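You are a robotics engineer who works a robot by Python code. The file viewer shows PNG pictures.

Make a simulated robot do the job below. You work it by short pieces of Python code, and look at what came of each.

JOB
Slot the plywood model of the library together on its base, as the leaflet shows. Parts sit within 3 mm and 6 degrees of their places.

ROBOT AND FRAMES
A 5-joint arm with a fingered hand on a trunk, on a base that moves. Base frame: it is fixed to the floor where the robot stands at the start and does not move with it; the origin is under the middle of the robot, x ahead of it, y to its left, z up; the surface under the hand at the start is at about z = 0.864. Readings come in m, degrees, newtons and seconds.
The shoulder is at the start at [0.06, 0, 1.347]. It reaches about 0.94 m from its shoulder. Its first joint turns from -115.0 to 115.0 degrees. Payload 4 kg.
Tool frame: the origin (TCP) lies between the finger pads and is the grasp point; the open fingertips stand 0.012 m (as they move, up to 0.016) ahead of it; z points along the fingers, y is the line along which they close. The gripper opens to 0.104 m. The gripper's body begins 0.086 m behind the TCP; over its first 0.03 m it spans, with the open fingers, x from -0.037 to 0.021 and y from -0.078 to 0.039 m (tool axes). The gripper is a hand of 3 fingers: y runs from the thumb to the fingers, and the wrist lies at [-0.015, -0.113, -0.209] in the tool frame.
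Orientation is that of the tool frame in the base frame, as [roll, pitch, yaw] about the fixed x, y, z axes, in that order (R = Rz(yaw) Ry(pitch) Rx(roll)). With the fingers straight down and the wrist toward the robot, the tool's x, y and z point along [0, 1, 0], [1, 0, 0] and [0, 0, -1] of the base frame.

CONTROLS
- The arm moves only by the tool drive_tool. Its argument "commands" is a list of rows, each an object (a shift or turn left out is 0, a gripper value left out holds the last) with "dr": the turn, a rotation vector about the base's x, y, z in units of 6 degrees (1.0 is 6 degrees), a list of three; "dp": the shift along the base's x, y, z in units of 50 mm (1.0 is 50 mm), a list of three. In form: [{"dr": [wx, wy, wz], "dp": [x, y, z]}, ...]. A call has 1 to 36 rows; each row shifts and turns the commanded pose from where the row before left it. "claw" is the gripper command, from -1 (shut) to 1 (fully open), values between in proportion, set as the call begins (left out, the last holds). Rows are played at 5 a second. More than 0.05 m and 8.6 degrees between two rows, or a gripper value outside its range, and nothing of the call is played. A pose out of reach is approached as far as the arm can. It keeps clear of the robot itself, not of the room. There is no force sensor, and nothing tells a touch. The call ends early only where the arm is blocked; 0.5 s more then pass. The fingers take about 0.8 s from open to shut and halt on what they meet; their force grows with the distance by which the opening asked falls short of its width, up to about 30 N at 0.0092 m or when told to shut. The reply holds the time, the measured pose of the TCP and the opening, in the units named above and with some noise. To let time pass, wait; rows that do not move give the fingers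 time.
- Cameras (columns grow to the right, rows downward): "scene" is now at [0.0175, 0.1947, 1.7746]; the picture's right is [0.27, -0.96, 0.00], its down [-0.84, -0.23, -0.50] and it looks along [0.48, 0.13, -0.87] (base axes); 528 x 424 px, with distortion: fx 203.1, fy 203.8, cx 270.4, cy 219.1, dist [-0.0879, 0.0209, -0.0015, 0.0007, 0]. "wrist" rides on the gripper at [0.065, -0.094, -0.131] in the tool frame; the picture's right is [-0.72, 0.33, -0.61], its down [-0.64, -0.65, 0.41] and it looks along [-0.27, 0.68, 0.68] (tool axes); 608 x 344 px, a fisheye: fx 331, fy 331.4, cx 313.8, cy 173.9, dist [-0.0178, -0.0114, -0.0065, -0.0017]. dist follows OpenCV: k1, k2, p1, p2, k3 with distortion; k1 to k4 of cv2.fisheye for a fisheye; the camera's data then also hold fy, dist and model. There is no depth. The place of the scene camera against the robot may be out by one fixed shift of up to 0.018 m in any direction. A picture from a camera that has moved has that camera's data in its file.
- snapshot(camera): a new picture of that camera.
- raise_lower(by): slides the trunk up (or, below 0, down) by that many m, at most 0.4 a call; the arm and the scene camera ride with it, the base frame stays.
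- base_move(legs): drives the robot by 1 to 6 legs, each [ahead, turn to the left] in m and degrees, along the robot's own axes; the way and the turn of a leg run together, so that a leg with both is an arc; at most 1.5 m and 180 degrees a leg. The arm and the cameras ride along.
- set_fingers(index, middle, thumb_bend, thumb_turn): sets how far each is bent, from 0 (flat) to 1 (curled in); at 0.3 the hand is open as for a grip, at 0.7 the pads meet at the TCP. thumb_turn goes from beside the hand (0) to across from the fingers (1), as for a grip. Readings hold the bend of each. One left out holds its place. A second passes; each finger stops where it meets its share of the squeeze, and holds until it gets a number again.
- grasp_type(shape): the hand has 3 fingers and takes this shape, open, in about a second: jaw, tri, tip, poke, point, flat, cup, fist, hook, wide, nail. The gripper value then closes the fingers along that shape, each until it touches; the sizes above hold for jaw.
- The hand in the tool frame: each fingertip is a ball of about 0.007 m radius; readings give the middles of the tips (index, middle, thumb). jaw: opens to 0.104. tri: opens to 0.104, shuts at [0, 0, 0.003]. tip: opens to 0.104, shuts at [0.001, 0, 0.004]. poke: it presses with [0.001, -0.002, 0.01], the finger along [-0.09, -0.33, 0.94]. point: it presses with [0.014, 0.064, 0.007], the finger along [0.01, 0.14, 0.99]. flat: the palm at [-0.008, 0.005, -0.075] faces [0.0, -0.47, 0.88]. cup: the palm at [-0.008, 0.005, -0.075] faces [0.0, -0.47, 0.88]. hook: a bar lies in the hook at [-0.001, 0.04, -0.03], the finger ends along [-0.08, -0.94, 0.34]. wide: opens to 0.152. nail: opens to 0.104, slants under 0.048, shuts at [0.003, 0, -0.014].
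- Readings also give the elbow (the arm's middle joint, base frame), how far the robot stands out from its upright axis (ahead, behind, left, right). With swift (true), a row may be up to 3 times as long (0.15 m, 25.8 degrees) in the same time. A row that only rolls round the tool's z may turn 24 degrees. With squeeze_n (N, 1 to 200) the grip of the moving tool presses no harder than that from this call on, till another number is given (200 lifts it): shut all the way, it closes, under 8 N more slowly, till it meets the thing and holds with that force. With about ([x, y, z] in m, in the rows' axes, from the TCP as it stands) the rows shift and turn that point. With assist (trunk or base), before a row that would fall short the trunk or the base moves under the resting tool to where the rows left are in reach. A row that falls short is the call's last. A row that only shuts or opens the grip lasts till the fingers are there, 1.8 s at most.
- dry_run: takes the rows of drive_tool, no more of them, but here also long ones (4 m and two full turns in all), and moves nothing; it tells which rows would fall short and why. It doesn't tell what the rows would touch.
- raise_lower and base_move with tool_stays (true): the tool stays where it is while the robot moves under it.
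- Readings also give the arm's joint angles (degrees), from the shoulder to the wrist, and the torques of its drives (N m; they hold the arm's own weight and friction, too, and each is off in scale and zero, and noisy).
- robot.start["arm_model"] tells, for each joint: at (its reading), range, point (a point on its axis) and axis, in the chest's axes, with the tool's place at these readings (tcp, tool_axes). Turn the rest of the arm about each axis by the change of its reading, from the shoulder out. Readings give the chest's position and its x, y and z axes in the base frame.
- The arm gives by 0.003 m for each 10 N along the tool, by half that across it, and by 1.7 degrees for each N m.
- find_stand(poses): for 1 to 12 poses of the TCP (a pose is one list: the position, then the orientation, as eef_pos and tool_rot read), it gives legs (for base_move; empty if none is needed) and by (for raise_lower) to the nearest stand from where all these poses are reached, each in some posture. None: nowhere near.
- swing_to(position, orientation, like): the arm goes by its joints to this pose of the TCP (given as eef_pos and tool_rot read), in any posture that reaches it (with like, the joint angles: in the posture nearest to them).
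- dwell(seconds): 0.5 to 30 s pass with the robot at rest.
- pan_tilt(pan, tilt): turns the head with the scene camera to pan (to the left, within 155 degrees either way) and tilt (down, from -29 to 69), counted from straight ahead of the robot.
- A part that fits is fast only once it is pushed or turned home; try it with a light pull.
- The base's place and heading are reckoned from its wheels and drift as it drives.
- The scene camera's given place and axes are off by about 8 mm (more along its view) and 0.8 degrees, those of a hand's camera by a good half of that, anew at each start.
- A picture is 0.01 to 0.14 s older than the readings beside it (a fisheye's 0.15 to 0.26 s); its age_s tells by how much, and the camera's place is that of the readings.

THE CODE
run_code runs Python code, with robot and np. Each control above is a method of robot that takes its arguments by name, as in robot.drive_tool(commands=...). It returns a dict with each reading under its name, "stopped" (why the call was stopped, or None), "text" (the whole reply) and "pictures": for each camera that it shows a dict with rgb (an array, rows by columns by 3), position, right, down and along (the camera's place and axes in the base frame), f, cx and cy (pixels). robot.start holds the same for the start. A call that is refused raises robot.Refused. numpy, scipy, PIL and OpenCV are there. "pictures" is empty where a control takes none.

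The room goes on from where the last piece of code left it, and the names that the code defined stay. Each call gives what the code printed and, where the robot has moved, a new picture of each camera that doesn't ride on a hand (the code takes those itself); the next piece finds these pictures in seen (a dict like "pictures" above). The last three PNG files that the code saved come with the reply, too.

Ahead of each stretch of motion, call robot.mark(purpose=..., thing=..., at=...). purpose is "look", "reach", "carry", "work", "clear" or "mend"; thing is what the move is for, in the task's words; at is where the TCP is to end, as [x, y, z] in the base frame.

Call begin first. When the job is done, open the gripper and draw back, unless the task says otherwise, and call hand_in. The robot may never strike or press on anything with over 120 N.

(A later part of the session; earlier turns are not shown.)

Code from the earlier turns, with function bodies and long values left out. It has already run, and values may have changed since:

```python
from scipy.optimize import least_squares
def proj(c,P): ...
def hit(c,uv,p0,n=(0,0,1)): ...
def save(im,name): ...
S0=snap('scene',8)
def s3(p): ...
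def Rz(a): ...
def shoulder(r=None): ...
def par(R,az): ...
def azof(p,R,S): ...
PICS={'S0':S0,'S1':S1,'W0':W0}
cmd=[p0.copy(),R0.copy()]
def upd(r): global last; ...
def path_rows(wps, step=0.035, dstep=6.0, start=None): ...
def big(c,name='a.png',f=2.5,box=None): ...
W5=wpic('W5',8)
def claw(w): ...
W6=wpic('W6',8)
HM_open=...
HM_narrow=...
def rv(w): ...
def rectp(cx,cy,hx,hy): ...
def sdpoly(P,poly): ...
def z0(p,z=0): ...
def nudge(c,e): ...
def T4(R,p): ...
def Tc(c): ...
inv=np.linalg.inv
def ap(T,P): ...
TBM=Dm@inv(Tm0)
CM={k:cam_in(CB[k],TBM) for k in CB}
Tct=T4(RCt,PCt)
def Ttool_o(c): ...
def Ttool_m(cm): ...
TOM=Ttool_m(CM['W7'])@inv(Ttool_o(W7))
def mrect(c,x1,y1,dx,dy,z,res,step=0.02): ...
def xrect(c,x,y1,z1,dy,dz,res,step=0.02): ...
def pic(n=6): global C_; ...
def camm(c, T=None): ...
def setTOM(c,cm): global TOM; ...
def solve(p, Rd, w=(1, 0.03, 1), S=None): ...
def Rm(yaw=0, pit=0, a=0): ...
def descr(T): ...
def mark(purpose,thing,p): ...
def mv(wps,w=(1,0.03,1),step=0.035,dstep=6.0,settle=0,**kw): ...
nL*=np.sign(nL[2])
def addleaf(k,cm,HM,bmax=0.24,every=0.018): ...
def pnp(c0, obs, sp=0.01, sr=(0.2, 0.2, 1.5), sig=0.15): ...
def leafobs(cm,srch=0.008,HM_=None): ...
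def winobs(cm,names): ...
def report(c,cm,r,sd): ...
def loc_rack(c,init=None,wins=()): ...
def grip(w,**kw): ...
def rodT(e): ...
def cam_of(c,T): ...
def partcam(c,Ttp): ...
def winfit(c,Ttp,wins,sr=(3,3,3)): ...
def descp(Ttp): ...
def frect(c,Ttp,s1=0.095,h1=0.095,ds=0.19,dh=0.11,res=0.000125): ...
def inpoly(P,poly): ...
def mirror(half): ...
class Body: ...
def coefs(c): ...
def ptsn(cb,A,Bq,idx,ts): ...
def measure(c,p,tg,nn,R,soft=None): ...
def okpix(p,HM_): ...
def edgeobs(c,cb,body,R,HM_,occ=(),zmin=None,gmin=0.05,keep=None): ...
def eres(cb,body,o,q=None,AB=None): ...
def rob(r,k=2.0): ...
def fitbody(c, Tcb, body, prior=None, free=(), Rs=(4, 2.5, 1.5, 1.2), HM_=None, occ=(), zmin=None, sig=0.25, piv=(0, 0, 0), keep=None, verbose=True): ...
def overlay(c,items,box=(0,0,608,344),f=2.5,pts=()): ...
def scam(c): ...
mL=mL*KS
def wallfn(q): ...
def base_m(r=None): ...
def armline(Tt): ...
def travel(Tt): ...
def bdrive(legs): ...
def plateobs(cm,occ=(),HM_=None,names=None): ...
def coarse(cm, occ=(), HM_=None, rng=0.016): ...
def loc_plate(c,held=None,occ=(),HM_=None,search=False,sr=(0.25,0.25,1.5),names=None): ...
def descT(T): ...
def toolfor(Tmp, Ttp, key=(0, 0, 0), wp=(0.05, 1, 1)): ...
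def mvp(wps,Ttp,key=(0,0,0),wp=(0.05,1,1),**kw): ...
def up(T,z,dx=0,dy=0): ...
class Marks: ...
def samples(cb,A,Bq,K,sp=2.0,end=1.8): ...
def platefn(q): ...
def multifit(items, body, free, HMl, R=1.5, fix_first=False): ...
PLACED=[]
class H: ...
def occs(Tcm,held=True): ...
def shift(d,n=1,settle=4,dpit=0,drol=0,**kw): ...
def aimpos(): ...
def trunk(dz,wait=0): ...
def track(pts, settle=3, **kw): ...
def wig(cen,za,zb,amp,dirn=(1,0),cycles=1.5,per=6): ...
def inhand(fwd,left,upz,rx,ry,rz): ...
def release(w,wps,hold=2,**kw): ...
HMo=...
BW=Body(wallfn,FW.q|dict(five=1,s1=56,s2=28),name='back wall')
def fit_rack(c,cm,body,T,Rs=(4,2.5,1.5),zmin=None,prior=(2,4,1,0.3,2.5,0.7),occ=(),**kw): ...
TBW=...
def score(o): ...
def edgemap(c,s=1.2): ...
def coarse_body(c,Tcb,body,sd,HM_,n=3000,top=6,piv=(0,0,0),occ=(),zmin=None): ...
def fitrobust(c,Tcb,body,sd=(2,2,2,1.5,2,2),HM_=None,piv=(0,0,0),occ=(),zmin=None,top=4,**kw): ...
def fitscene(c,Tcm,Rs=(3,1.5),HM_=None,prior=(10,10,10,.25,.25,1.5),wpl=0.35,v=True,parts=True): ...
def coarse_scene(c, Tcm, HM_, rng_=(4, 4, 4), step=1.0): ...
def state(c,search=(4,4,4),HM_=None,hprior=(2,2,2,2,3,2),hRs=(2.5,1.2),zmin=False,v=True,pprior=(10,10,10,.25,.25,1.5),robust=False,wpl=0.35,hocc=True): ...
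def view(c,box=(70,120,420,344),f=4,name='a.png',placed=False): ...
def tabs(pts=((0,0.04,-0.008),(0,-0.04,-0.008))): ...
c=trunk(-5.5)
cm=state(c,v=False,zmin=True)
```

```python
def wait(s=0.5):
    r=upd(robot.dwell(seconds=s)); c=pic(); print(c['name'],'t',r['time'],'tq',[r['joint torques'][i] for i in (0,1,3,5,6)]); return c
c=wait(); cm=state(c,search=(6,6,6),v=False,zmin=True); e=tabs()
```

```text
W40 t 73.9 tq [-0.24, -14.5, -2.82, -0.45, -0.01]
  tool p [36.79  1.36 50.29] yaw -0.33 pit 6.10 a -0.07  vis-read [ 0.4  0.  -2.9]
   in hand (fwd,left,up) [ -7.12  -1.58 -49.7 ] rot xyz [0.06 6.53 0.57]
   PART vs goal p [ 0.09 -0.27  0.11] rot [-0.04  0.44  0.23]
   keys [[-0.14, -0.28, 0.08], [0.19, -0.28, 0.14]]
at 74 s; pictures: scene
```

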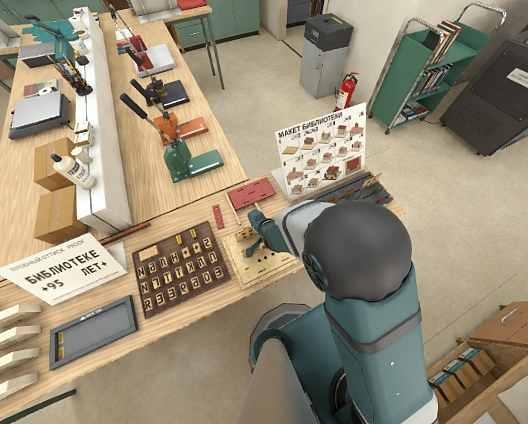

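```python
TBWp=H.T.copy(); tool=Ttool_m(cm)
mark('clear','back wall',[0.02,0.0,0.14])
c=release(0.02,[(tool[:3,3]+[0,0,0.05],tool[:3,:3],0.02),([0.01,0.0,0.14],Rm(0,3,0))],hold=3,settle=3)
PLACED.append((BW,TBWp)); H.body=None
cm=state(c,HM_=HMo)
def refit(c,cm,i,prior=(0.3,0.4,0.3,0.1,2,0.3),HM_=None,upd_=True,Rs=(4,2,1.2)):
    b,Tp=PLACED[i]; oc=[(ob,To@Tp) for j,(ob,To) in enumerate(occs(Tc(cm))) if j!=i]
    Tb,o,cov=fitbody(c,inv(Tp)@Tc(cm),b,prior=prior,Rs=Rs,HM_=HMo if HM_ is None else HM_,occ=oc,keep=lambda P,k:ap(Tp,P)[:,2]>0.002,verbose=False); T=Tc(cm)@inv(Tb)
    print('  ',b.name,descT(T),'n',len(o['r']),'mad %.2f'%np.median(np.abs(o['r'])))
    if upd_: PLACED[i]=(b,T)
    return T
refit(c,cm,0); refit(c,cm,1); view(c,(0,100,400,344),3,placed=True)
def sidefn(q):
    L,H_,sl,sz,ch=[q[k] for k in ('L','H','sl','sz','ch')]; w=1.8
    half=[(sl-w-ch,0),(sl-w,ch),(sl-w,sz),(sl+w,sz),(sl+w,ch),(sl+w+ch,0),(L,0),(L,H_)]
    return mirror(half),[rectp(s,h,q['ww'],wh) for s in (q['s1'],-q['s1']) for h,wh in ((q['h1'],q['wh1']),(q['h2'],q['wh']))]
SW=Body(sidefn,dict(L=50,H=79.5,sl=35,sz=40,ch=2,s1=15.5,h1=23.45,h2=54.5,ww=7.15,wh=10.1,wh1=10.8),name='side wall L'); SW.piv=(0,0,0.06)
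TSL=T4(rv(np.radians([0,-1,0])),[0.0212,-0.2355,-0.008])
cw=PICS['W0']; c0=CM['W0']
Tb,o,_=fitrobust(cw,inv(TSL)@Tc(c0),SW,sd=(1.5,1.5,1.5,.3,2,.5),HM_=HM_open,zmin=0.04); TSL=Tc(c0)@inv(Tb); print(descT(TSL))
for k,hm in (('W7',HM_narrow),('W12',HM_narrow)):
    Tb,o,_=fitrobust(PICS[k],inv(TSL)@Tc(CM[k]),SW,sd=(1.5,1.5,1.5,.3,2,.5),HM_=hm,zmin=0.013,free=('s1','sz','h1','h2') if k=='W7' else ()); print(descT(Tc(CM[k])@inv(Tb)))
save(np.vstack([xrect(CM[k],-0.0255,-0.19,0.085,0.45,0.095,0.0003) for k in ('W0','W6')]+[xrect(CM['W0'],-0.0705,-0.19,0.04,0.45,0.05,0.0003)]),'b.png')
```

```text
W41 t 76.9   open 0.0223
  scene plate:81/0.11 front wall:350/0.09 back wall:445/0.10 e [-0.07 -0.37  0.28 -0.04  0.01 -0.08] sd [0.07 0.08 0.17 0.11 0.05 0.05]
  tool p [  9.54   0.42 139.67] yaw -0.11 pit 2.67 a -0.40 vis-aim [-0.46  0.42 -0.33] [-0.12  0.33  0.08] vis-read [ 0.1  0.3 -0.3]
   front wall p [-35.15  -0.35   0.61] rot [-0.05  0.35 -0.22] n 348 mad 0.08
   back wall p [34.94 -0.24  0.36] rot [-0.05  0.29  0.17] n 446 mad 0.08
  fit side wall L n 181 mad 0.12 e [-0.14  0.09  0.07  0.07  0.04  0.09] sd [0.32 0.22 0.27 0.18 0.26 0.24] 
p [  19.35 -235.15   -7.58] rot [ 0.06  0.88 -0.04]
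  fit side wall L n 294 mad 0.15 e [-0.01  0.06  0.54  0.12 -0.12  0.06] sd [0.18 0.12 0.42 0.15 0.19 0.07] {'s1': 15.0, 'sz': 40.14, 'h1': 23.38, 'h2': 54.15}
p [  19.82 -235.19   -7.23] rot [0.24 0.42 0.08]
  fit side wall L n 481 mad 0.16 e [-0.    0.01  0.    0.02  0.    0.01] sd [0.04 0.06 0.14 0.08 0.05 0.03] 
p [  19.65 -235.12   -7.21] rot [0.34 0.36 0.1 ]
at 77 s; pictures: scene, a.png, b.png
```

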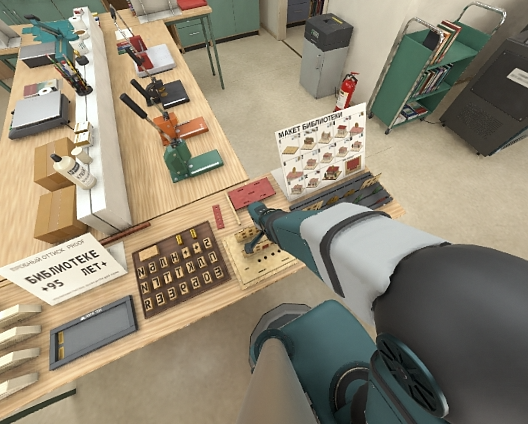

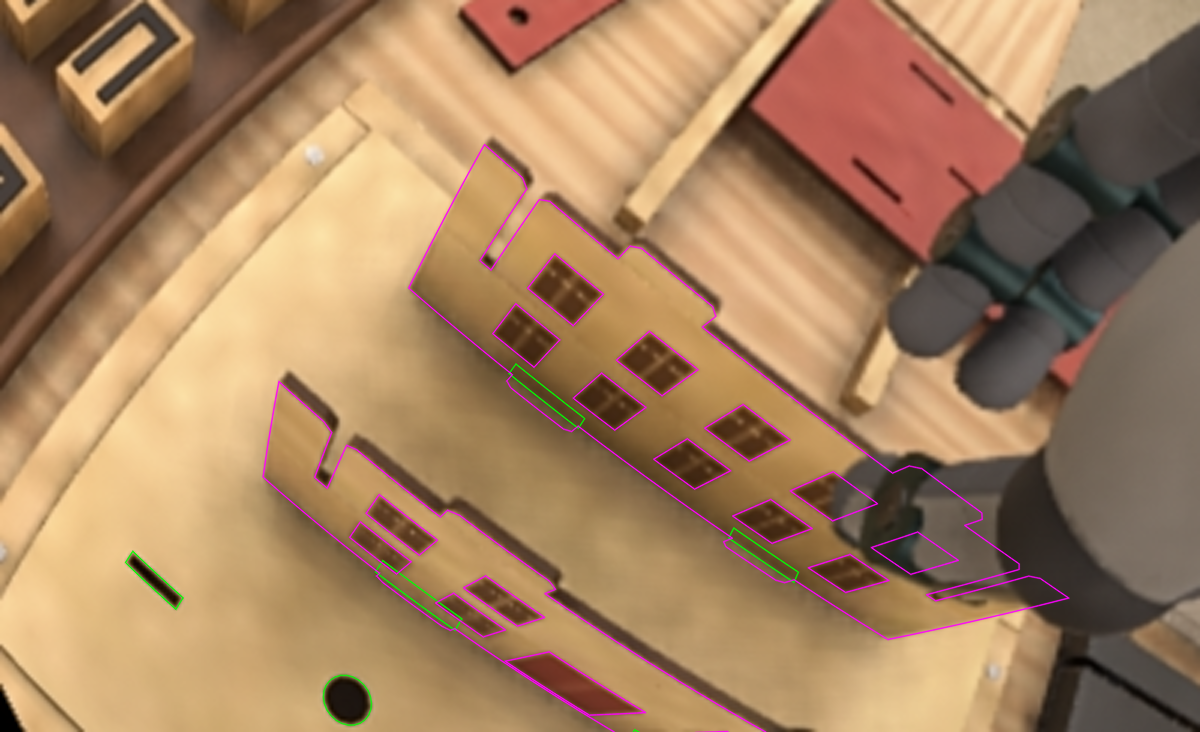

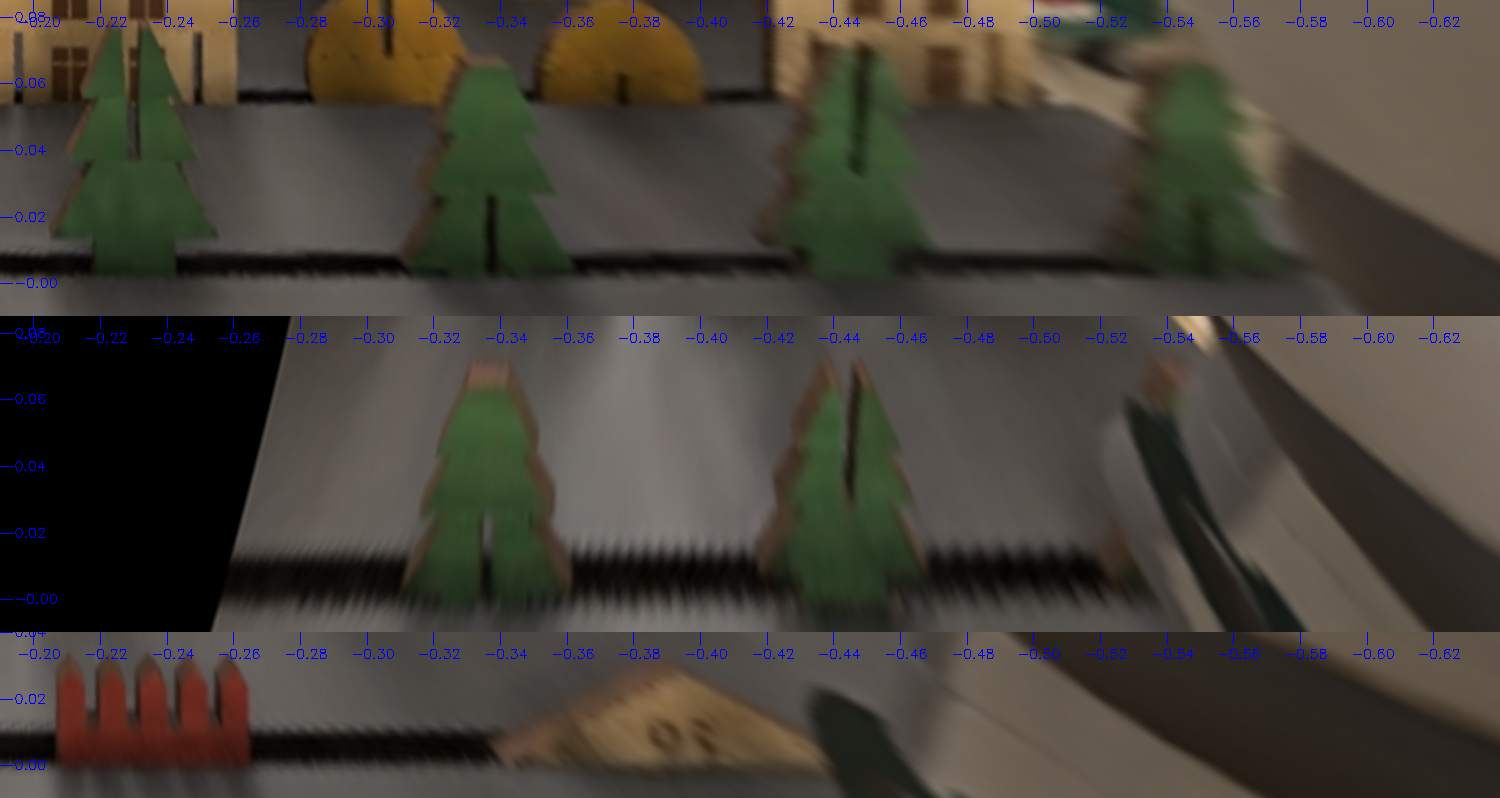

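```python
def treefn(q):
    t=[(q['w0'],0),(q['w0'],q['z1']),(q['a1'],q['z1']),(q['b1'],q['z2']),(q['a2'],q['z2']),(q['b2'],q['z3']),(q['a3'],q['z3']),(q['b3'],q['H'])]; w=1.8; ch=q['ch']
    if q['low']: half=[(8-2,-8),(8,-6),(8,0)]+t+[(w+ch,q['H']),(w,q['H']-ch),(w,q['sz'])]
    else: half=[(w,q['sz']),(w,ch),(w+ch,0)]+t
    return mirror(half),[]
TQ=dict(w0=12.5,z1=12,a1=25,b1=13,z2=35,a2=19,b2=10,z3=54,a3=14,b3=6,H=75,sz=36,ch=2)
def domefn(q):
    hs=np.array([0,q['h1'],q['h2'],q['h3'],q['h4'],q['H']]); ws=[q['w0'],q['w1'],q['w2'],q['w3'],q['w4'],q['w5']]; t=list(zip(ws,hs)); w=1.8; ch=q['ch']
    if q['low']: half=[(q['hw']-2,-q['tb']),(q['hw'],-q['tb']+2),(q['hw'],0)]+t+[(w,q['H']-ch),(w,q['sz'])]
    else: half=[(w,q['sz']),(w,ch),(w+ch,0)]+t
    return mirror(half),[]
DQ=dict(w0=29,w1=32,w2=31,w3=25,w4=15,w5=4,h1=12,h2=23,h3=35,h4=44,H=49,sz=21,ch=2,hw=15,tb=8)
def at(x,y,z): return T4(np.eye(3),[x,y,z])
RACK={'SL':(SW,at(0.020,-0.2352,-0.0073)),'SR':(Body(sidefn,SW.q,name='side wall R'),at(0.020,-0.553,-0.0073)),
 'DA':(Body(domefn,DQ|dict(low=1),name='dome A'),at(0.020,-0.345,0.0005)),'DB':(Body(domefn,DQ|dict(low=0),name='dome B'),at(0.020,-0.439,-0.0073)),
 'TA1':(Body(treefn,TQ|dict(low=1),name='tree A1'),at(-0.0245,-0.231,0.0005)),'TB1':(Body(treefn,TQ|dict(low=0),name='tree B1'),at(-0.0245,-0.3365,-0.0073)),
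 'TA2':(Body(treefn,TQ|dict(low=1),name='tree A2'),at(-0.0245,-0.446,0.0005)),'TB2':(Body(treefn,TQ|dict(low=0),name='tree B2'),at(-0.0245,-0.549,-0.0073))}
def handspheres(w):
    d=(w-0.023)/2; S=[]
    def chain(pts,name):
        for (a,ra),(b,rb) in zip(pts[:-1],pts[1:]):
            for t in np.linspace(0,1,5): S.append((np.array(a)+(np.array(b)-np.array(a))*t,ra+(rb-ra)*t,name))
    chain([((0,-0.020-d,0.003),0.0075),((0,-0.032-0.75*d,-0.018),0.0095),((0,-0.036-0.5*d,-0.04),0.009),((0,-0.038-0.35*d,-0.05),0.011),((-0.002,-0.03,-0.08),0.017)],'thumb')
    for x,x2,n in ((0.006,0.012,'index'),(-0.011,-0.017,'middle')):
        chain([((x,0.019+d,0.004),0.007),((x,0.026+0.85*d,-0.008),0.0078),((0.7*x+0.3*x2,0.040+0.6*d,-0.029),0.0085),((x2,0.03,-0.075),0.011)],n)
    for x in (-0.022,0.006): chain([((x,0.024,-0.10),0.016),((x,-0.063,-0.11),0.018)],'palm')
    chain([((0.068,-0.100,-0.137),0.022),((0.04,-0.11,-0.18),0.02)],'camera'); chain([((-0.015,-0.06,-0.14),0.04),((-0.015,-0.1135,-0.209),0.05)],'wrist')
    return np.array([s[0] for s in S]),np.array([s[1] for s in S]),[s[2] for s in S]
def clear(Tt,w,bodies,floor=0.004,top=3,v=True):
    P,rad,nm=handspheres(w); Pm=ap(Tt,P); out=[]
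    for b,T in bodies:
        Q=ap(inv(T),Pm); d2=sdpoly(Q[:,1:],b.geo()[0]); dx=np.abs(Q[:,0])-b.t/2; d=np.hypot(np.maximum(d2,0),np.maximum(dx,0))+np.minimum(np.maximum(d2,dx),0)-rad; k=d.argmin(); out.append((round(d[k]*1e3,1),b.name,nm[k]))
    d=Pm[:,2]-floor-rad; k=d.argmin(); out.append((round(d[k]*1e3,1),'floor',nm[k]))
    d=(Pm-mL)@nL-rad+np.where(Pm[:,1]>-0.17,1,0); k=d.argmin(); out.append((round(d[k]*1e3,1),'leaflet',nm[k]))
    out.sort(); 
    if v: print('  clear',[(float(a),b,c_) for a,b,c_ in out[:top]])
    return out[0][0]
def graspT(s,h,a,pit=3.0,yaw=0.0,dx=0.001):
    # tool pose in the part's frame
    return T4(Rm(yaw,pit,a),[dx,s,h])
others=lambda *k:[v for n,v in RACK.items() if n not in k]+PLACED
GL=T4(Rz(90),[0,0.075,0]); GR=T4(Rz(90),[0,-0.075,0])
for a in (-35,-40,-45):
  for s,h in ((-0.008,0.067),(-0.008,0.070),(-0.012,0.068)):
    G=graspT(s,h,a); Tg=RACK['SL'][1]@G; w,d=armline(Tg); print(a,s,h,'pick az %.1f'%np.degrees(np.arctan2(d[1],d[0])),'tips',(ap(G,[[0.006,0,0.004],[-0.011,0,0.004],[0,0,0.002]])[:,1:]*1e3).round(0).tolist())
    clear(Tg,0.015,others('SL'),top=2); clear(GL@G,0.015,PLACED,top=2); clear(GR@G,0.015,PLACED,top=2)
```

```text
-35 -0.008 0.067 pick az -35.8 tips [[-5.0, 60.0], [-19.0, 70.0], [-9.0, 65.0]]
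  clear [(3.7, 'tree A1', 'thumb'), (42.8, 'floor', 'index')]
  clear [(7.3, 'back wall', 'middle'), (10.1, 'front wall', 'thumb')]
  clear [(4.4, 'front wall', 'index'), (7.7, 'back wall', 'middle')]
-35 -0.008 0.07 pick az -35.8 tips [[-5.0, 63.0], [-19.0, 73.0], [-9.0, 68.0]]
  clear [(4.5, 'tree A1', 'thumb'), (45.8, 'floor', 'index')]
  clear [(7.3, 'back wall', 'middle'), (12.3, 'front wall', 'thumb')]
  clear [(6.4, 'front wall', 'index'), (7.7, 'back wall', 'middle')]
-35 -0.012 0.068 pick az -35.8 tips [[-9.0, 61.0], [-23.0, 71.0], [-13.0, 66.0]]
  clear [(3.8, 'tree A1', 'thumb'), (43.8, 'floor', 'index')]
  clear [(3.3, 'back wall', 'middle'), (13.5, 'front wall', 'thumb')]
  clear [(3.7, 'back wall', 'middle'), (8.3, 'front wall', 'index')]
-40 -0.008 0.067 pick az -39.0 tips [[-6.0, 60.0], [-19.0, 71.0], [-9.0, 65.0]]
  clear [(3.1, 'tree A1', 'thumb'), (37.1, 'front wall', 'camera')]
  clear [(6.0, 'front wall', 'thumb'), (7.6, 'back wall', 'middle')]
  clear [(0.9, 'front wall', 'index'), (8.0, 'back wall', 'middle')]
-40 -0.008 0.07 pick az -39.0 tips [[-6.0, 63.0], [-19.0, 74.0], [-9.0, 68.0]]
  clear [(4.0, 'tree A1', 'thumb'), (38.9, 'front wall', 'camera')]
  clear [(7.6, 'back wall', 'middle'), (8.4, 'front wall', 'thumb')]
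  clear [(2.8, 'front wall', 'index'), (8.0, 'back wall', 'middle')]
-40 -0.012 0.068 pick az -39.0 tips [[-10.0, 61.0], [-23.0, 72.0], [-13.0, 66.0]]
  clear [(3.6, 'tree A1', 'thumb'), (38.7, 'front wall', 'camera')]
  clear [(3.6, 'back wall', 'middle'), (9.3, 'front wall', 'thumb')]
  clear [(4.0, 'back wall', 'middle'), (4.9, 'front wall', 'index')]
-45 -0.008 0.067 pick az -41.8 tips [[-7.0, 60.0], [-19.0, 72.0], [-9.0, 66.0]]
  clear [(2.8, 'tree A1', 'thumb'), (29.1, 'front wall', 'camera')]
  clear [(1.9, 'front wall', 'thumb'), (8.0, 'back wall', 'middle')]
  clear [(-2.3, 'front wall', 'index'), (8.4, 'back wall', 'middle')]
-45 -0.008 0.07 pick az -41.8 tips [[-7.0, 63.0], [-19.0, 75.0], [-9.0, 69.0]]
  clear [(3.7, 'tree A1', 'thumb'), (30.5, 'front wall', 'camera')]
  clear [(4.5, 'front wall', 'thumb'), (8.0, 'back wall', 'middle')]
  clear [(-0.7, 'front wall', 'index'), (8.4, 'back wall', 'middle')]
-45 -0.012 0.068 pick az -41.8 tips [[-11.0, 61.0], [-23.0, 73.0], [-13.0, 67.0]]
  clear [(2.9, 'tree A1', 'thumb'), (30.3, 'front wall', 'camera')]
  clear [(4.0, 'back wall', 'middle'), (5.0, 'front wall', 'thumb')]
  clear [(1.1, 'front wall', 'index'), (4.4, 'back wall', 'middle')]
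at 77 s; pictures: none, as the robot has not moved
```

```python
Tg=RACK['SL'][1]@graspT(-0.008,0.069,-37,pit=3.5)
mark('reach','side wall',Tg[:3,3])
c=bdrive([[travel(Tg),0]])
pre=Tg[:3,3]+[0,0.008,0.045]
c=mv([(pre+[0,0.05,0.03],Tg[:3,:3]),(pre,Tg[:3,:3])],step=0.04,dstep=8,settle=3,claw=claw(0.016))
big(c)
```

```text
travel -0.1847 wrist radial 0.506 azimuth -36.92
W42 t 78.5   base [ -0.5033   0.0498 -88.1404] -> [ -0.5089   0.2323 -88.2497]
W43 t 81.7   | rd-cmd [0.64 3.16 0.83] [-0.07 -0.06  0.08] res [-0.    1.01 -0.  ] open 0.0156 tq [-0.31, -18.26, -5.51, -0.92, 0.07]
at 82 s; pictures: scene, a.png
```

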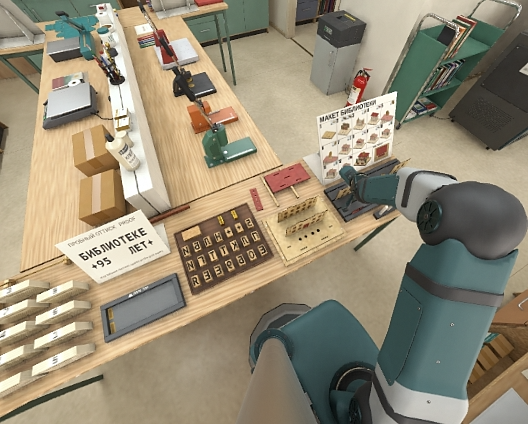

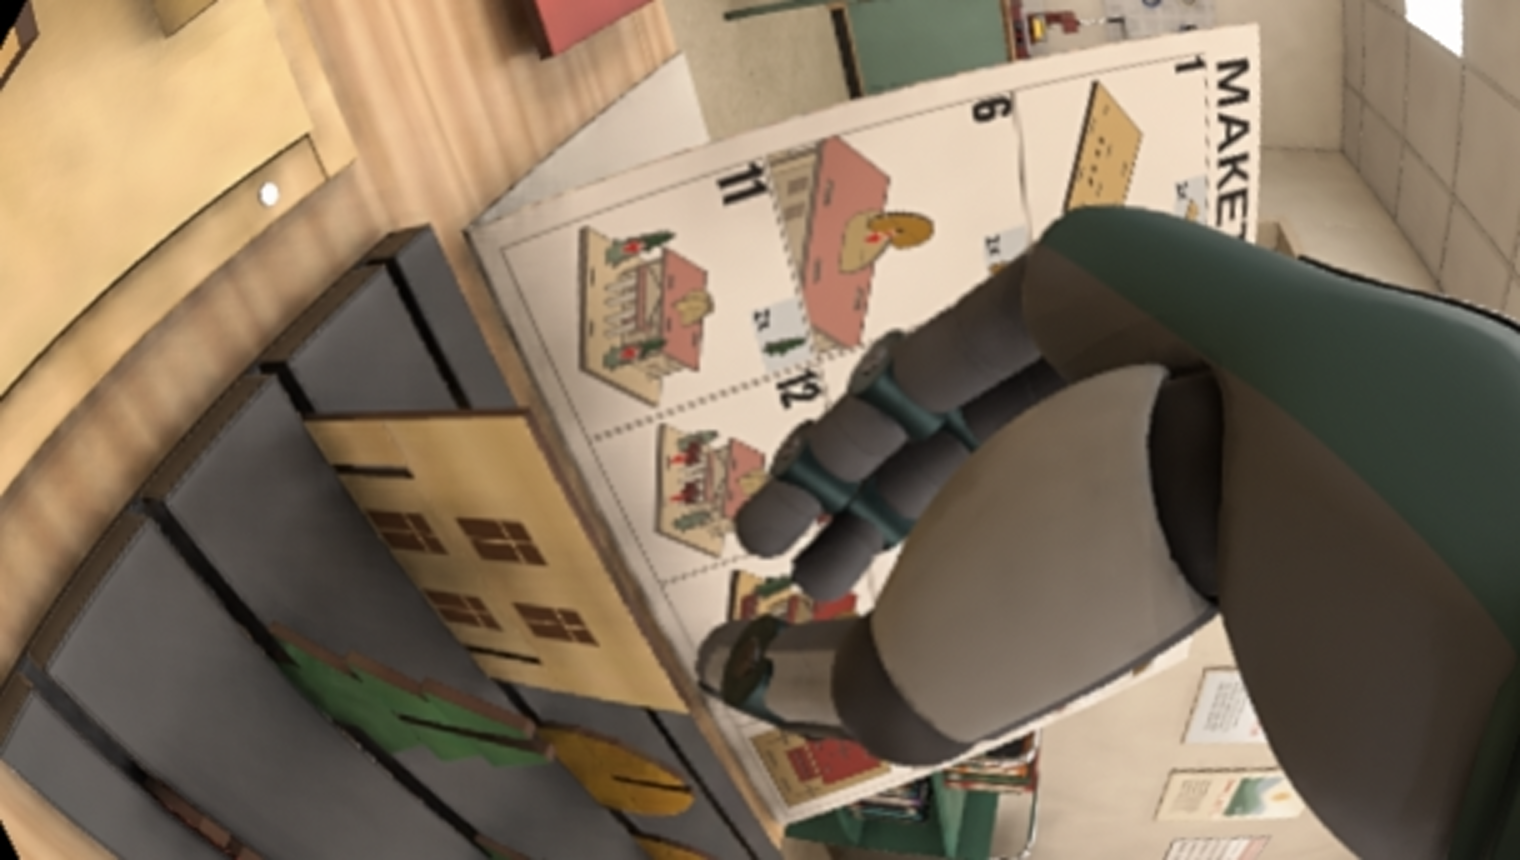

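```python
def loc_rack(c,init=None,wins=(),srch=0.010):
    cm0=camm(c); obs=leafobs(cm0,srch=srch); cm,r_,sd=pnp(cm0,obs); obs=leafobs(cm,srch=0.003); cm,r_,sd=pnp(cm0,obs,sr=(0.15,0.15,1.5)); report(c,cm,r_,sd); return cm
def fit_rack(c,cm,key,sd=(1.5,2,1,0.3,2,0.5),HM_=None,free=(),zmin=0.0045,occk=None):
    body,T=RACK[key]; oc=[(b,inv(Tb)@T) for n,(b,Tb) in RACK.items() if n!=key and abs(Tb[1,3]-T[1,3])<0.2 and Tb[0,3]<T[0,3]+0.01]
    Tb,o,cov=fitrobust(c,inv(T)@Tc(cm),body,sd=sd,HM_=HMo if HM_ is None else HM_,zmin=zmin-T[2,3],occ=oc,free=free); T=Tc(cm)@inv(Tb); print('  ',body.name,descT(T)); H.ro=o; RACK[key]=(body,T); return T
def viewrack(c,cm,keys,box=(0,100,450,344),f=3,name='a.png'): save(overlay(c,[(RACK[k][0],inv(RACK[k][1])@Tc(cm),(0,255,255)) for k in keys],box,f),name)
HM=HMo
cm=loc_rack(c); setTOM(c,cm); print(np.round(base_m(),4)); TSL=fit_rack(c,cm,'SL'); viewrack(c,cm,['SL','TA1','DA'])
```

```text
vis p [  22.12 -231.09  109.17] yaw -0.07 pit 3.74 a -36.09 n 20 med 0.14 sd [0.34 0.77 0.49 0.09 0.08 0.15]
   vis-aim [1.12 4.11 2.47] [-0.1  -0.24 -0.08]  vis-read [0.48 0.95 1.63]
[ -0.5072   0.2361 -88.3983]
  fit side wall L n 457 mad 0.21 e [-0.02  0.03  0.04  0.   -0.01  0.01] sd [0.14 0.2  0.17 0.08 0.08 0.07] 
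   side wall L p [  19.79 -234.16   -6.51] rot [ 0.05  0.16 -0.18]
at 82 s; pictures: a.png
```

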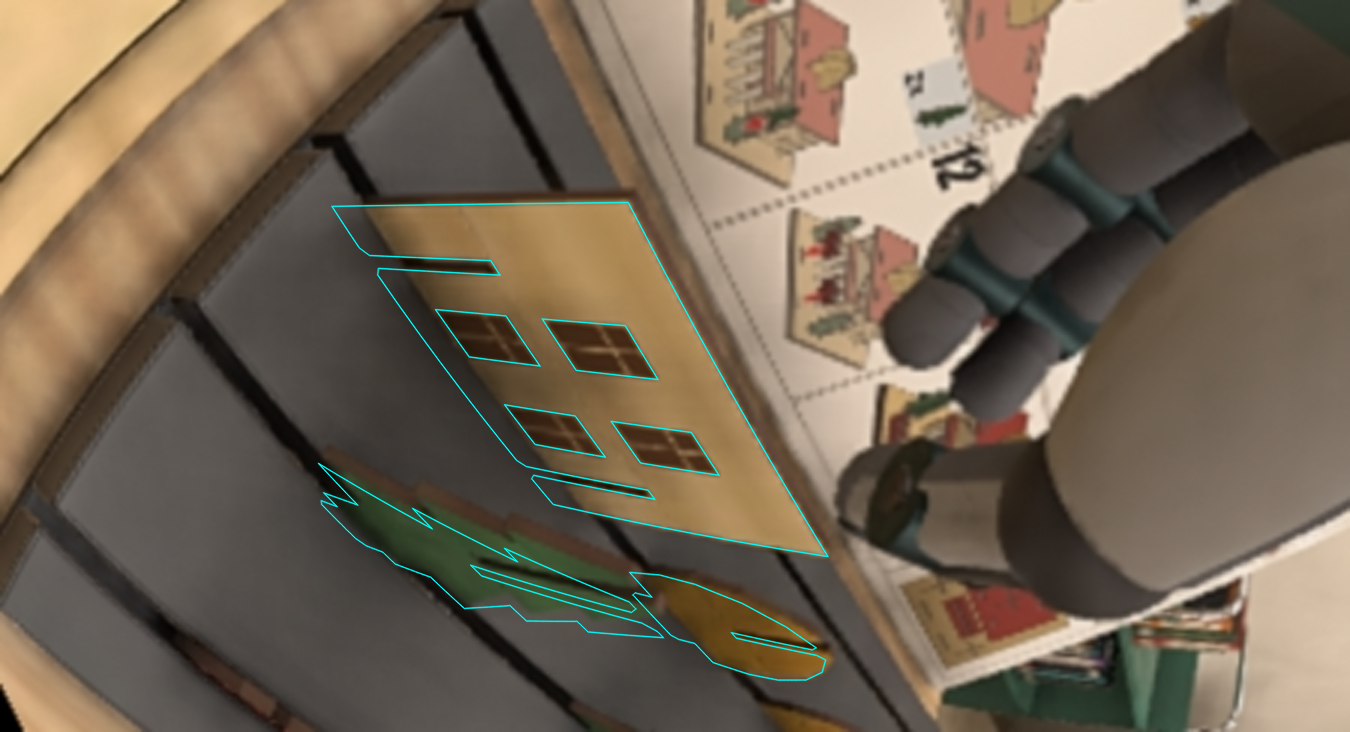

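```python
def fitviews(key,views,free=(),Rs=(4,3,2,1.5),sd=(2,3,1,0.3,3,0.5),zmin=0.0045,sq=0.003,occ=True):
    body,T0_=RACK[key]; q0=dict(body.q); x=np.zeros(6+len(free)+3*len(views)); nf=6+len(free)
    qof=lambda x:{**q0,**{n:q0[n]+x[6+i]*1e3 for i,n in enumerate(free)}}; Tof=lambda x:T0_@rodT(x[:6])
    cams=lambda x:[cam_of(CM[k]|{'rgb':PICS[k]['rgb']},inv(Tof(x))@at(*x[nf+3*i:nf+3*i+3])@Tc(CM[k])) for i,(k,_) in enumerate(views)]
    pr=np.r_[np.array(sd[:3])*1e-3,np.radians(sd[3:]),[sq]*len(free),[0.0005]*(3*len(views))]
    for R in Rs:
        body.q=qof(x); T=Tof(x); oc=[(b,inv(Tb)@T) for n,(b,Tb) in RACK.items() if n!=key and occ and abs(Tb[1,3]-T[1,3])<0.25]
        O=[edgeobs(PICS[k],cb,body,R,hm,oc,zmin=zmin-T[2,3],gmin=0.03) for (k,hm),cb in zip(views,cams(x))]; s0=max(0.3,R/5)
        s=least_squares(lambda x:np.concatenate([rob(eres(cb,body,o,qof(x))/s0)*np.maximum(o['w'],0.3)*0.6 for cb,o in zip(cams(x),O) if len(o['q'])]+[x/pr]),x,x_scale=1e-3); x=s.x
    body.q=qof(x); RACK[key]=(body,Tof(x)); print(body.name,descT(Tof(x)),[(len(o['q']),round(float(np.median(np.abs(eres(cb,body,o)))),2)) for cb,o in zip(cams(x),O) if len(o['q'])],{n:round(float(body.q[n]),1) for n in free})
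    return cams(x)
def sheet(body,cams,name='a.png',f=5,half=(55,45),hc=0.04):
    ims=[]
    for cb in cams:
        p=proj(cb,[0,0,hc]); x0=int(np.clip(p[0]-half[0],0,608-2*half[0])); y0=int(np.clip(p[1]-half[1],0,344-2*half[1])); ims.append(overlay(cb,[(body,Tc(cb),(0,255,255))],(x0,y0,x0+2*half[0],y0+2*half[1]),f))
    save(np.hstack(ims),name)
b,T=RACK['TA1']; RACK['TA1']=(b,T@T4(rv([0,0.035,0]),[0,0,0]))
cs=fitviews('TA1',[('W0',HM_open),('W43',HMo),('W7',HM_narrow)],free=('w0','z1','a1','b1','z2','a2','b2','z3','a3','b3','H','sz')); sheet(RACK['TA1'][0],cs,f=4,half=(62,50))
G=graspT(-0.008,0.069,-36.1,pit=3.5); clear(TSL@G,0.015,others('SL'))
```

```text
tree A1 p [ -24.3  -230.52    0.16] rot [-0.3   2.12 -0.13] [(175, 0.24), (230, 0.29), (122, 0.34)] {'w0': 11.9, 'z1': 9.7, 'a1': 27.3, 'b1': 11.7, 'z2': 35.7, 'a2': 20.1, 'b2': 10.0, 'z3': 54.1, 'a3': 15.1, 'b3': 6.3, 'H': 74.1, 'sz': 35.4}
  clear [(2.0, 'tree A1', 'thumb'), (45.6, 'floor', 'index'), (45.8, 'front wall', 'camera')]
at 82 s; pictures: a.png
```

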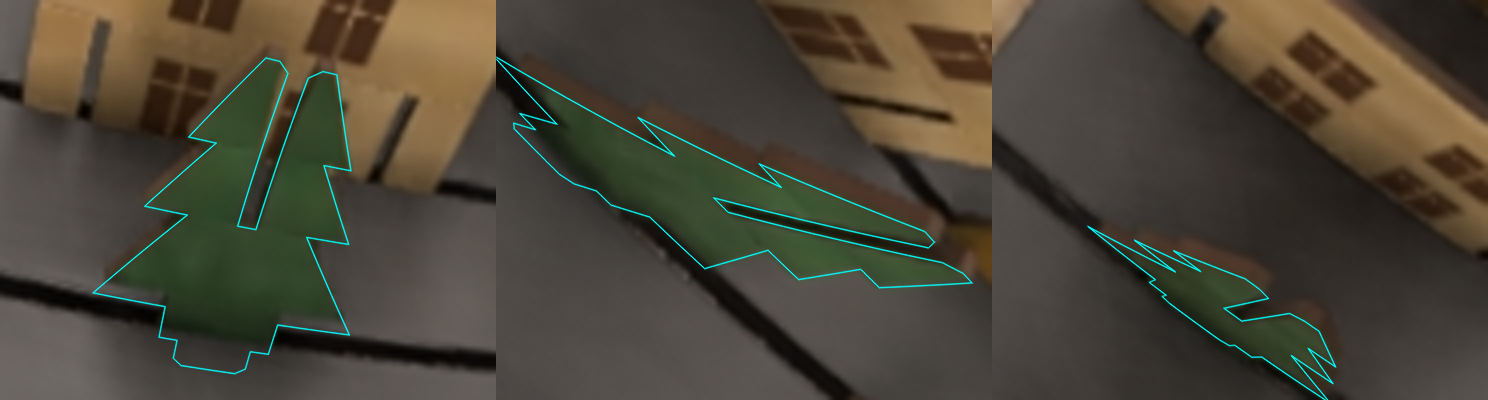

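```python
G=graspT(-0.008,0.070,-36.1,pit=3.5); Tg=TSL@G
c=mv([(Tg[:3,3]+[0,0,0.02],Tg[:3,:3]),(Tg[:3,3],Tg[:3,:3],0.01)],step=0.02,settle=3,claw=claw(0.012))
cm=loc_rack(c); setTOM(c,cm); TSL=fit_rack(c,cm,'SL'); print('tool in part',descr(inv(TSL)@Ttool_m(cm))); big(c,'a.png',2)
```

```text
W44 t 83.2   | rd-cmd [ 0.59 -0.67 -0.49] [ 0.17  0.08 -0.06] res [ 0.   -0.67  0.  ] open 0.0127 tq [-0.37, -19.74, -4.82, -0.94, 0.08]
 vis p [  21.6  -244.05   62.16] yaw -0.04 pit 3.30 a -36.46 n 24 med 0.13 sd [0.19 0.13 0.27 0.02 0.05 0.03]
   vis-aim [ 0.64 -1.83 -1.32] [0.27 0.04 0.16]  vis-read [ 0.05 -1.16 -0.84]
  fit side wall L n 414 mad 0.23 e [-0.05  0.07  0.08 -0.02 -0.02  0.04] sd [0.13 0.17 0.16 0.07 0.09 0.09] 
   side wall L p [  19.65 -234.29   -5.98] rot [-0.11 -2.35  0.31]
tool in part p [ 4.68 -9.91 67.98] yaw -0.36 pit 0.95 a -36.36
at 83 s; pictures: scene, a.png
```

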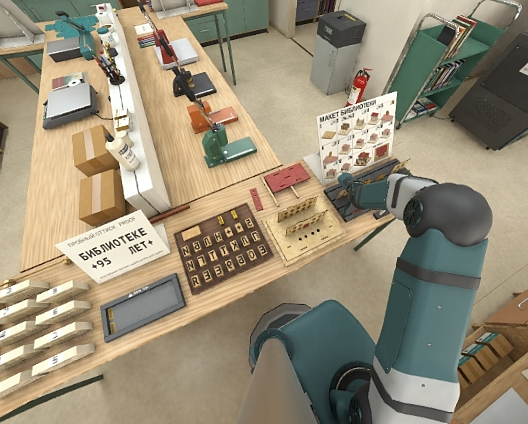

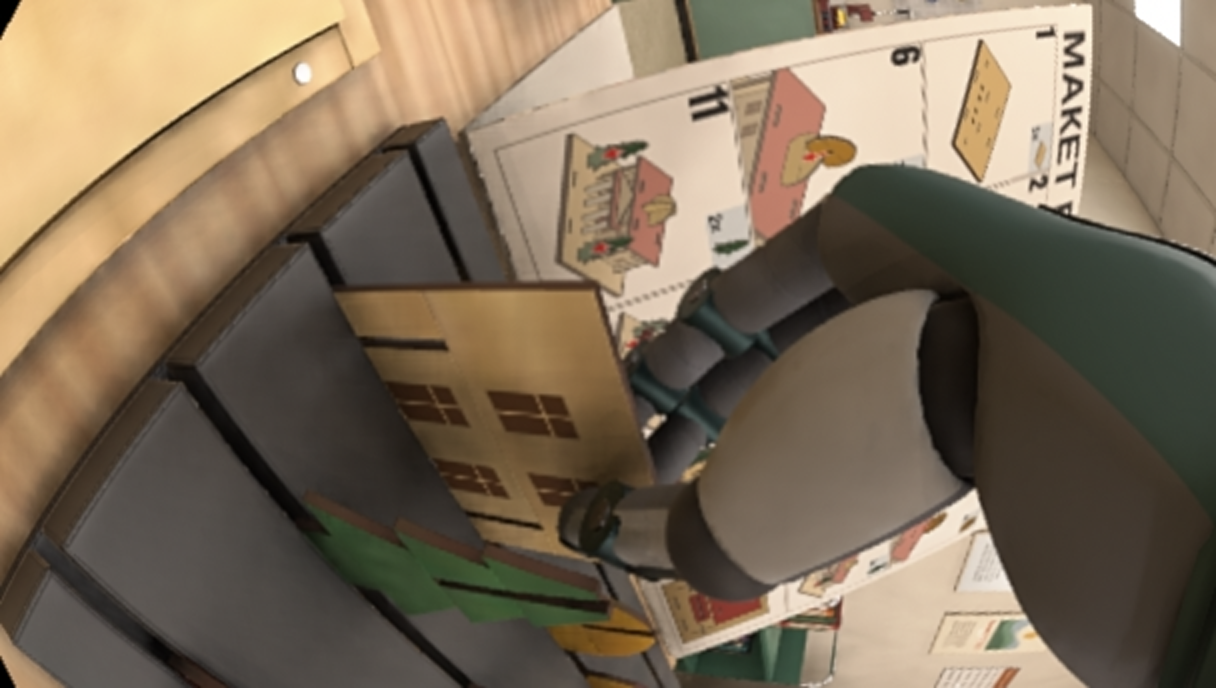

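```python
c=grip(None,n=2); tool=Ttool_m(camm(c)); H.body=SW; H.goal=GL
mark('carry','side wall',(GL@G)[:3,3])
pit,rol=par(cmd[1],azof(*cmd,shoulder())); print(pit,rol)
def polar(az,rad,z):
    S=ap(TOM,shoulder()); return np.array([S[0]+rad*np.cos(np.radians(az)),S[1]+rad*np.sin(np.radians(az)),z])
def mvj(wps,settle=2,step=0.04,dstep=8,**kw):
    # wps: (position in the model frame, pit, rol[, step])
    rows,pp,RR=path_rows([(ap(inv(TOM),w[0]),)+tuple(w[1:]) for w in wps],step,dstep); r=upd(robot.drive_tool(commands=rows+[{'dp':[0,0,0]}]*settle,**kw)); c=pic(); c['aim']=TOM@T4(RR,pp)
    print(c['name'],'t',r['time'],r['stopped'] or '',[l for l in r['text'].split('\n') if 'short' in l or 'block' in l] or '','open',r['opening'],'J',[r['joint angles'][i] for i in (0,1,3,5,6)]); return c
c=mvj([(tool[:3,3]+[-0.001,0,0.022],pit,rol,0.011),(tool[:3,3]+[0,0,0.10],pit,rol),(polar(-28,0.58,0.185),pit,rol),(polar(-12,0.52,0.185),pit,rol),(polar(1,0.5,0.185),pit,rol)],settle=3)
H.Tcb=fitrobust(c,inv(inv(G))@Tct,SW,sd=(2,2,2,2,3,3),piv=SW.piv)[0]; H.Ttp=Tct@inv(H.Tcb); print('tool in part',descr(inv(H.Ttp)))
H.Tcb,o,_=fitbody(c,H.Tcb,SW,free=('H','sz','ch','s1','h1','h2','ww','wh','wh1','sl'),Rs=(2,1.2)); H.Ttp=Tct@inv(H.Tcb); print('tool in part',descr(inv(H.Ttp)))
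save(overlay(c,[(SW,H.Tcb,(0,255,0))],(100,90,400,320),4,[o]),'a.png')
```

```text
W45 t 84.5  open 0.0 [[0.0072, 0.005, 0.0039], [-0.01, 0.0059, 0.0031], [0.0004, -0.006, 0.0023]] [0.7, 0.71, 0.7, 1.0] tq [-0.5, -19.15, -4.56, -0.87, 0.07]
15.601627498804469 -48.61035907848214
W46 t 88.9   open 0.0 J [-91.2, 17.2, 134.9, -24.6, -48.7]
  fit side wall L n 619 mad 0.20 e [-0.01  0.01  0.01 -0.   -0.01  0.  ] sd [0.11 0.09 0.09 0.04 0.06 0.05] 
tool in part p [ 2.44 -9.51 68.97] yaw 1.96 pit 5.04 a -35.66
  fit side wall L n 616 mad 0.15 e [-0.45  0.44  0.41  0.29  0.3   0.15] sd [0.19 0.19 0.27 0.09 0.11 0.09] {'H': 78.9, 'sz': 39.67, 'ch': 2.57, 's1': 15.0, 'h1': 23.38, 'h2': 54.18, 'ww': 7.21, 'wh': 9.99, 'wh1': 10.64, 'sl': 35.01}
tool in part p [ 2.5  -9.61 68.62] yaw 1.84 pit 5.33 a -35.96
at 89 s; pictures: scene, a.png
```

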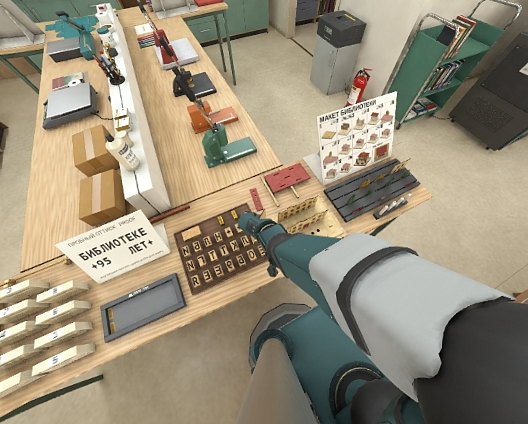

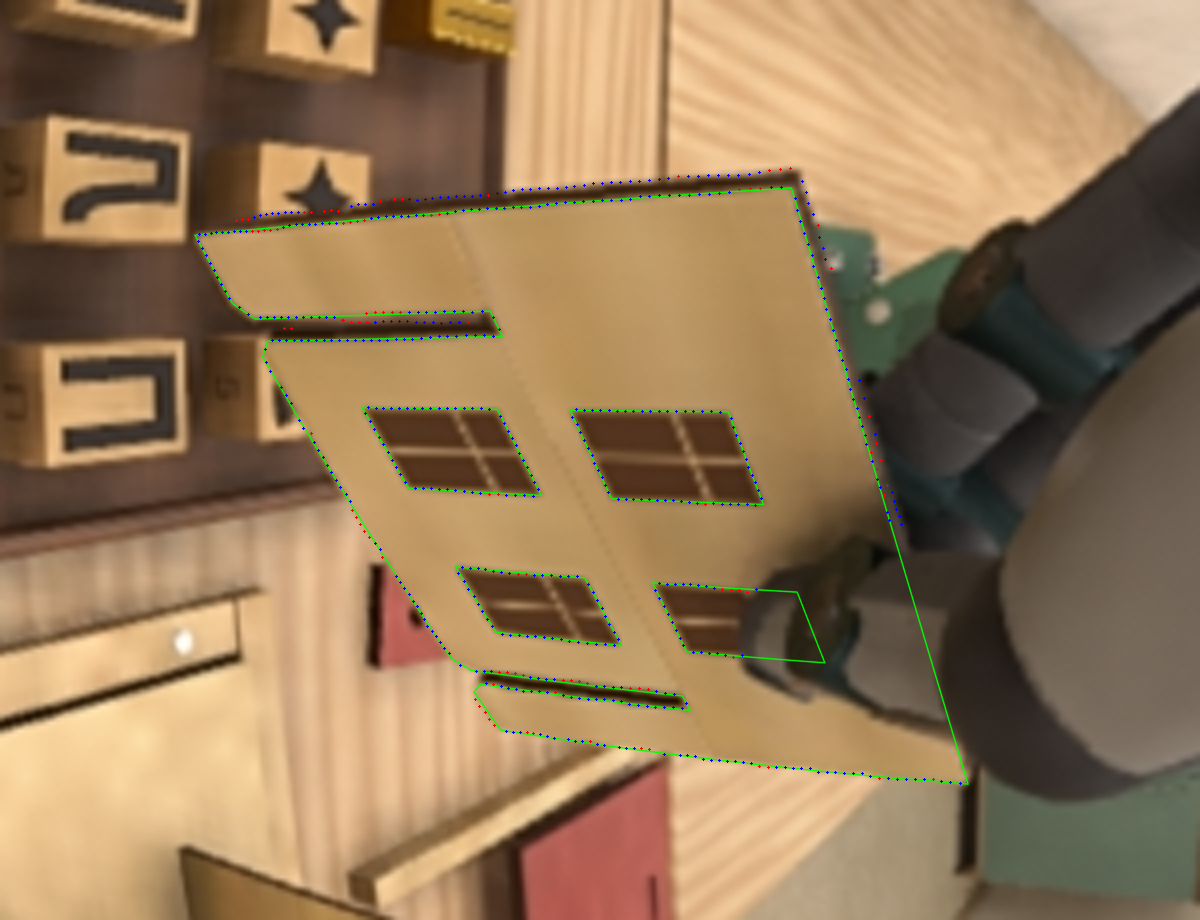

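```python
def plan_arc(Tt,rho,J1=91,extra=0.0):
    w,d=armline(Tt); az=np.degrees(np.arctan2(d[1],d[0])); hf=az-J1; S=w-rho*d; bt=S-0.06*np.array([np.cos(np.radians(hf)),np.sin(np.radians(hf))])
    x,y,h=base_m(); dh=hf-h; f=lambda a:np.array([np.cos(np.radians(a)),np.sin(np.radians(a))])
    s,ch=np.linalg.solve(np.c_[f(h),f(h+dh/2)],bt-[x,y]); L=ch*np.radians(dh/2)/np.sin(np.radians(dh/2))
    print('az %.1f base target'%az,bt.round(3),'heading %.1f'%hf,'legs',np.round([[s,0],[L,dh]],3).tolist()); return [[s,0],[L,dh]]
Tt=GL@inv(H.Ttp)
for rho in (0.5,0.55,0.6): plan_arc(Tt,rho); plan_arc(GR@inv(H.Ttp),rho)
print('leg',ap(TBM,hit(S0,s3([[998,818]]),0.0)), 'table corner', hit(camm(W5,Ttool_m(CM['W6'])@inv(Ttool_o(W6))),[[555/2,305/2],[2,380/2]],-0.0095), 'leg2',hit(camm(W5,Ttool_m(CM['W6'])@inv(Ttool_o(W6))),[[287/2,482/2]],-0.873))
clear(Tt,0.003,PLACED)
```

```text
az 56.4 base target [-0.423 -0.438] heading -34.6 legs [[0.544, 0.0], [0.15, 53.597]]
az 56.4 base target [-0.423 -0.588] heading -34.6 legs [[0.703, 0.0], [0.139, 53.597]]
az 56.4 base target [-0.45 -0.48] heading -34.6 legs [[0.642, 0.0], [0.083, 53.597]]
az 56.4 base target [-0.45 -0.63] heading -34.6 legs [[0.801, 0.0], [0.072, 53.597]]
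az 56.4 base target [-0.478 -0.521] heading -34.6 legs [[0.74, 0.0], [0.017, 53.597]]
az 56.4 base target [-0.478 -0.671] heading -34.6 legs [[0.899, 0.0], [0.006, 53.597]]
leg [[-0.1284 -0.6001 -0.8748]] table corner [[-0.1663 -0.6288 -0.0095]
 [-0.1726 -0.3635 -0.0095]] leg2 [[-0.1441 -0.5928 -0.873 ]]
  clear [(6.0, 'back wall', 'middle'), (11.4, 'front wall', 'thumb'), (51.7, 'floor', 'index')]
at 89 s; pictures: none, as the robot has not moved
```

```python
L=plan_arc(Tt,0.6); L[0][0]*=0.99
c=bdrive(L); c=wait(0.5); print(descr(Ttool_m(camm(c)))); big(c,'a.png',2)
```

```text
az 56.4 base target [-0.478 -0.521] heading -34.6 legs [[0.74, 0.0], [0.017, 53.597]]
W47 t 95.8   base [ -0.5093   0.2324 -88.1771] -> [ -0.4735  -0.5198 -31.9049]
W48 t 96.4 tq [-0.32, -11.69, -4.71, -0.95, 0.07]
p [-151.54 -127.9   181.74] yaw 96.27 pit 3.05 a -36.92
at 96 s; pictures: scene, a.png
```

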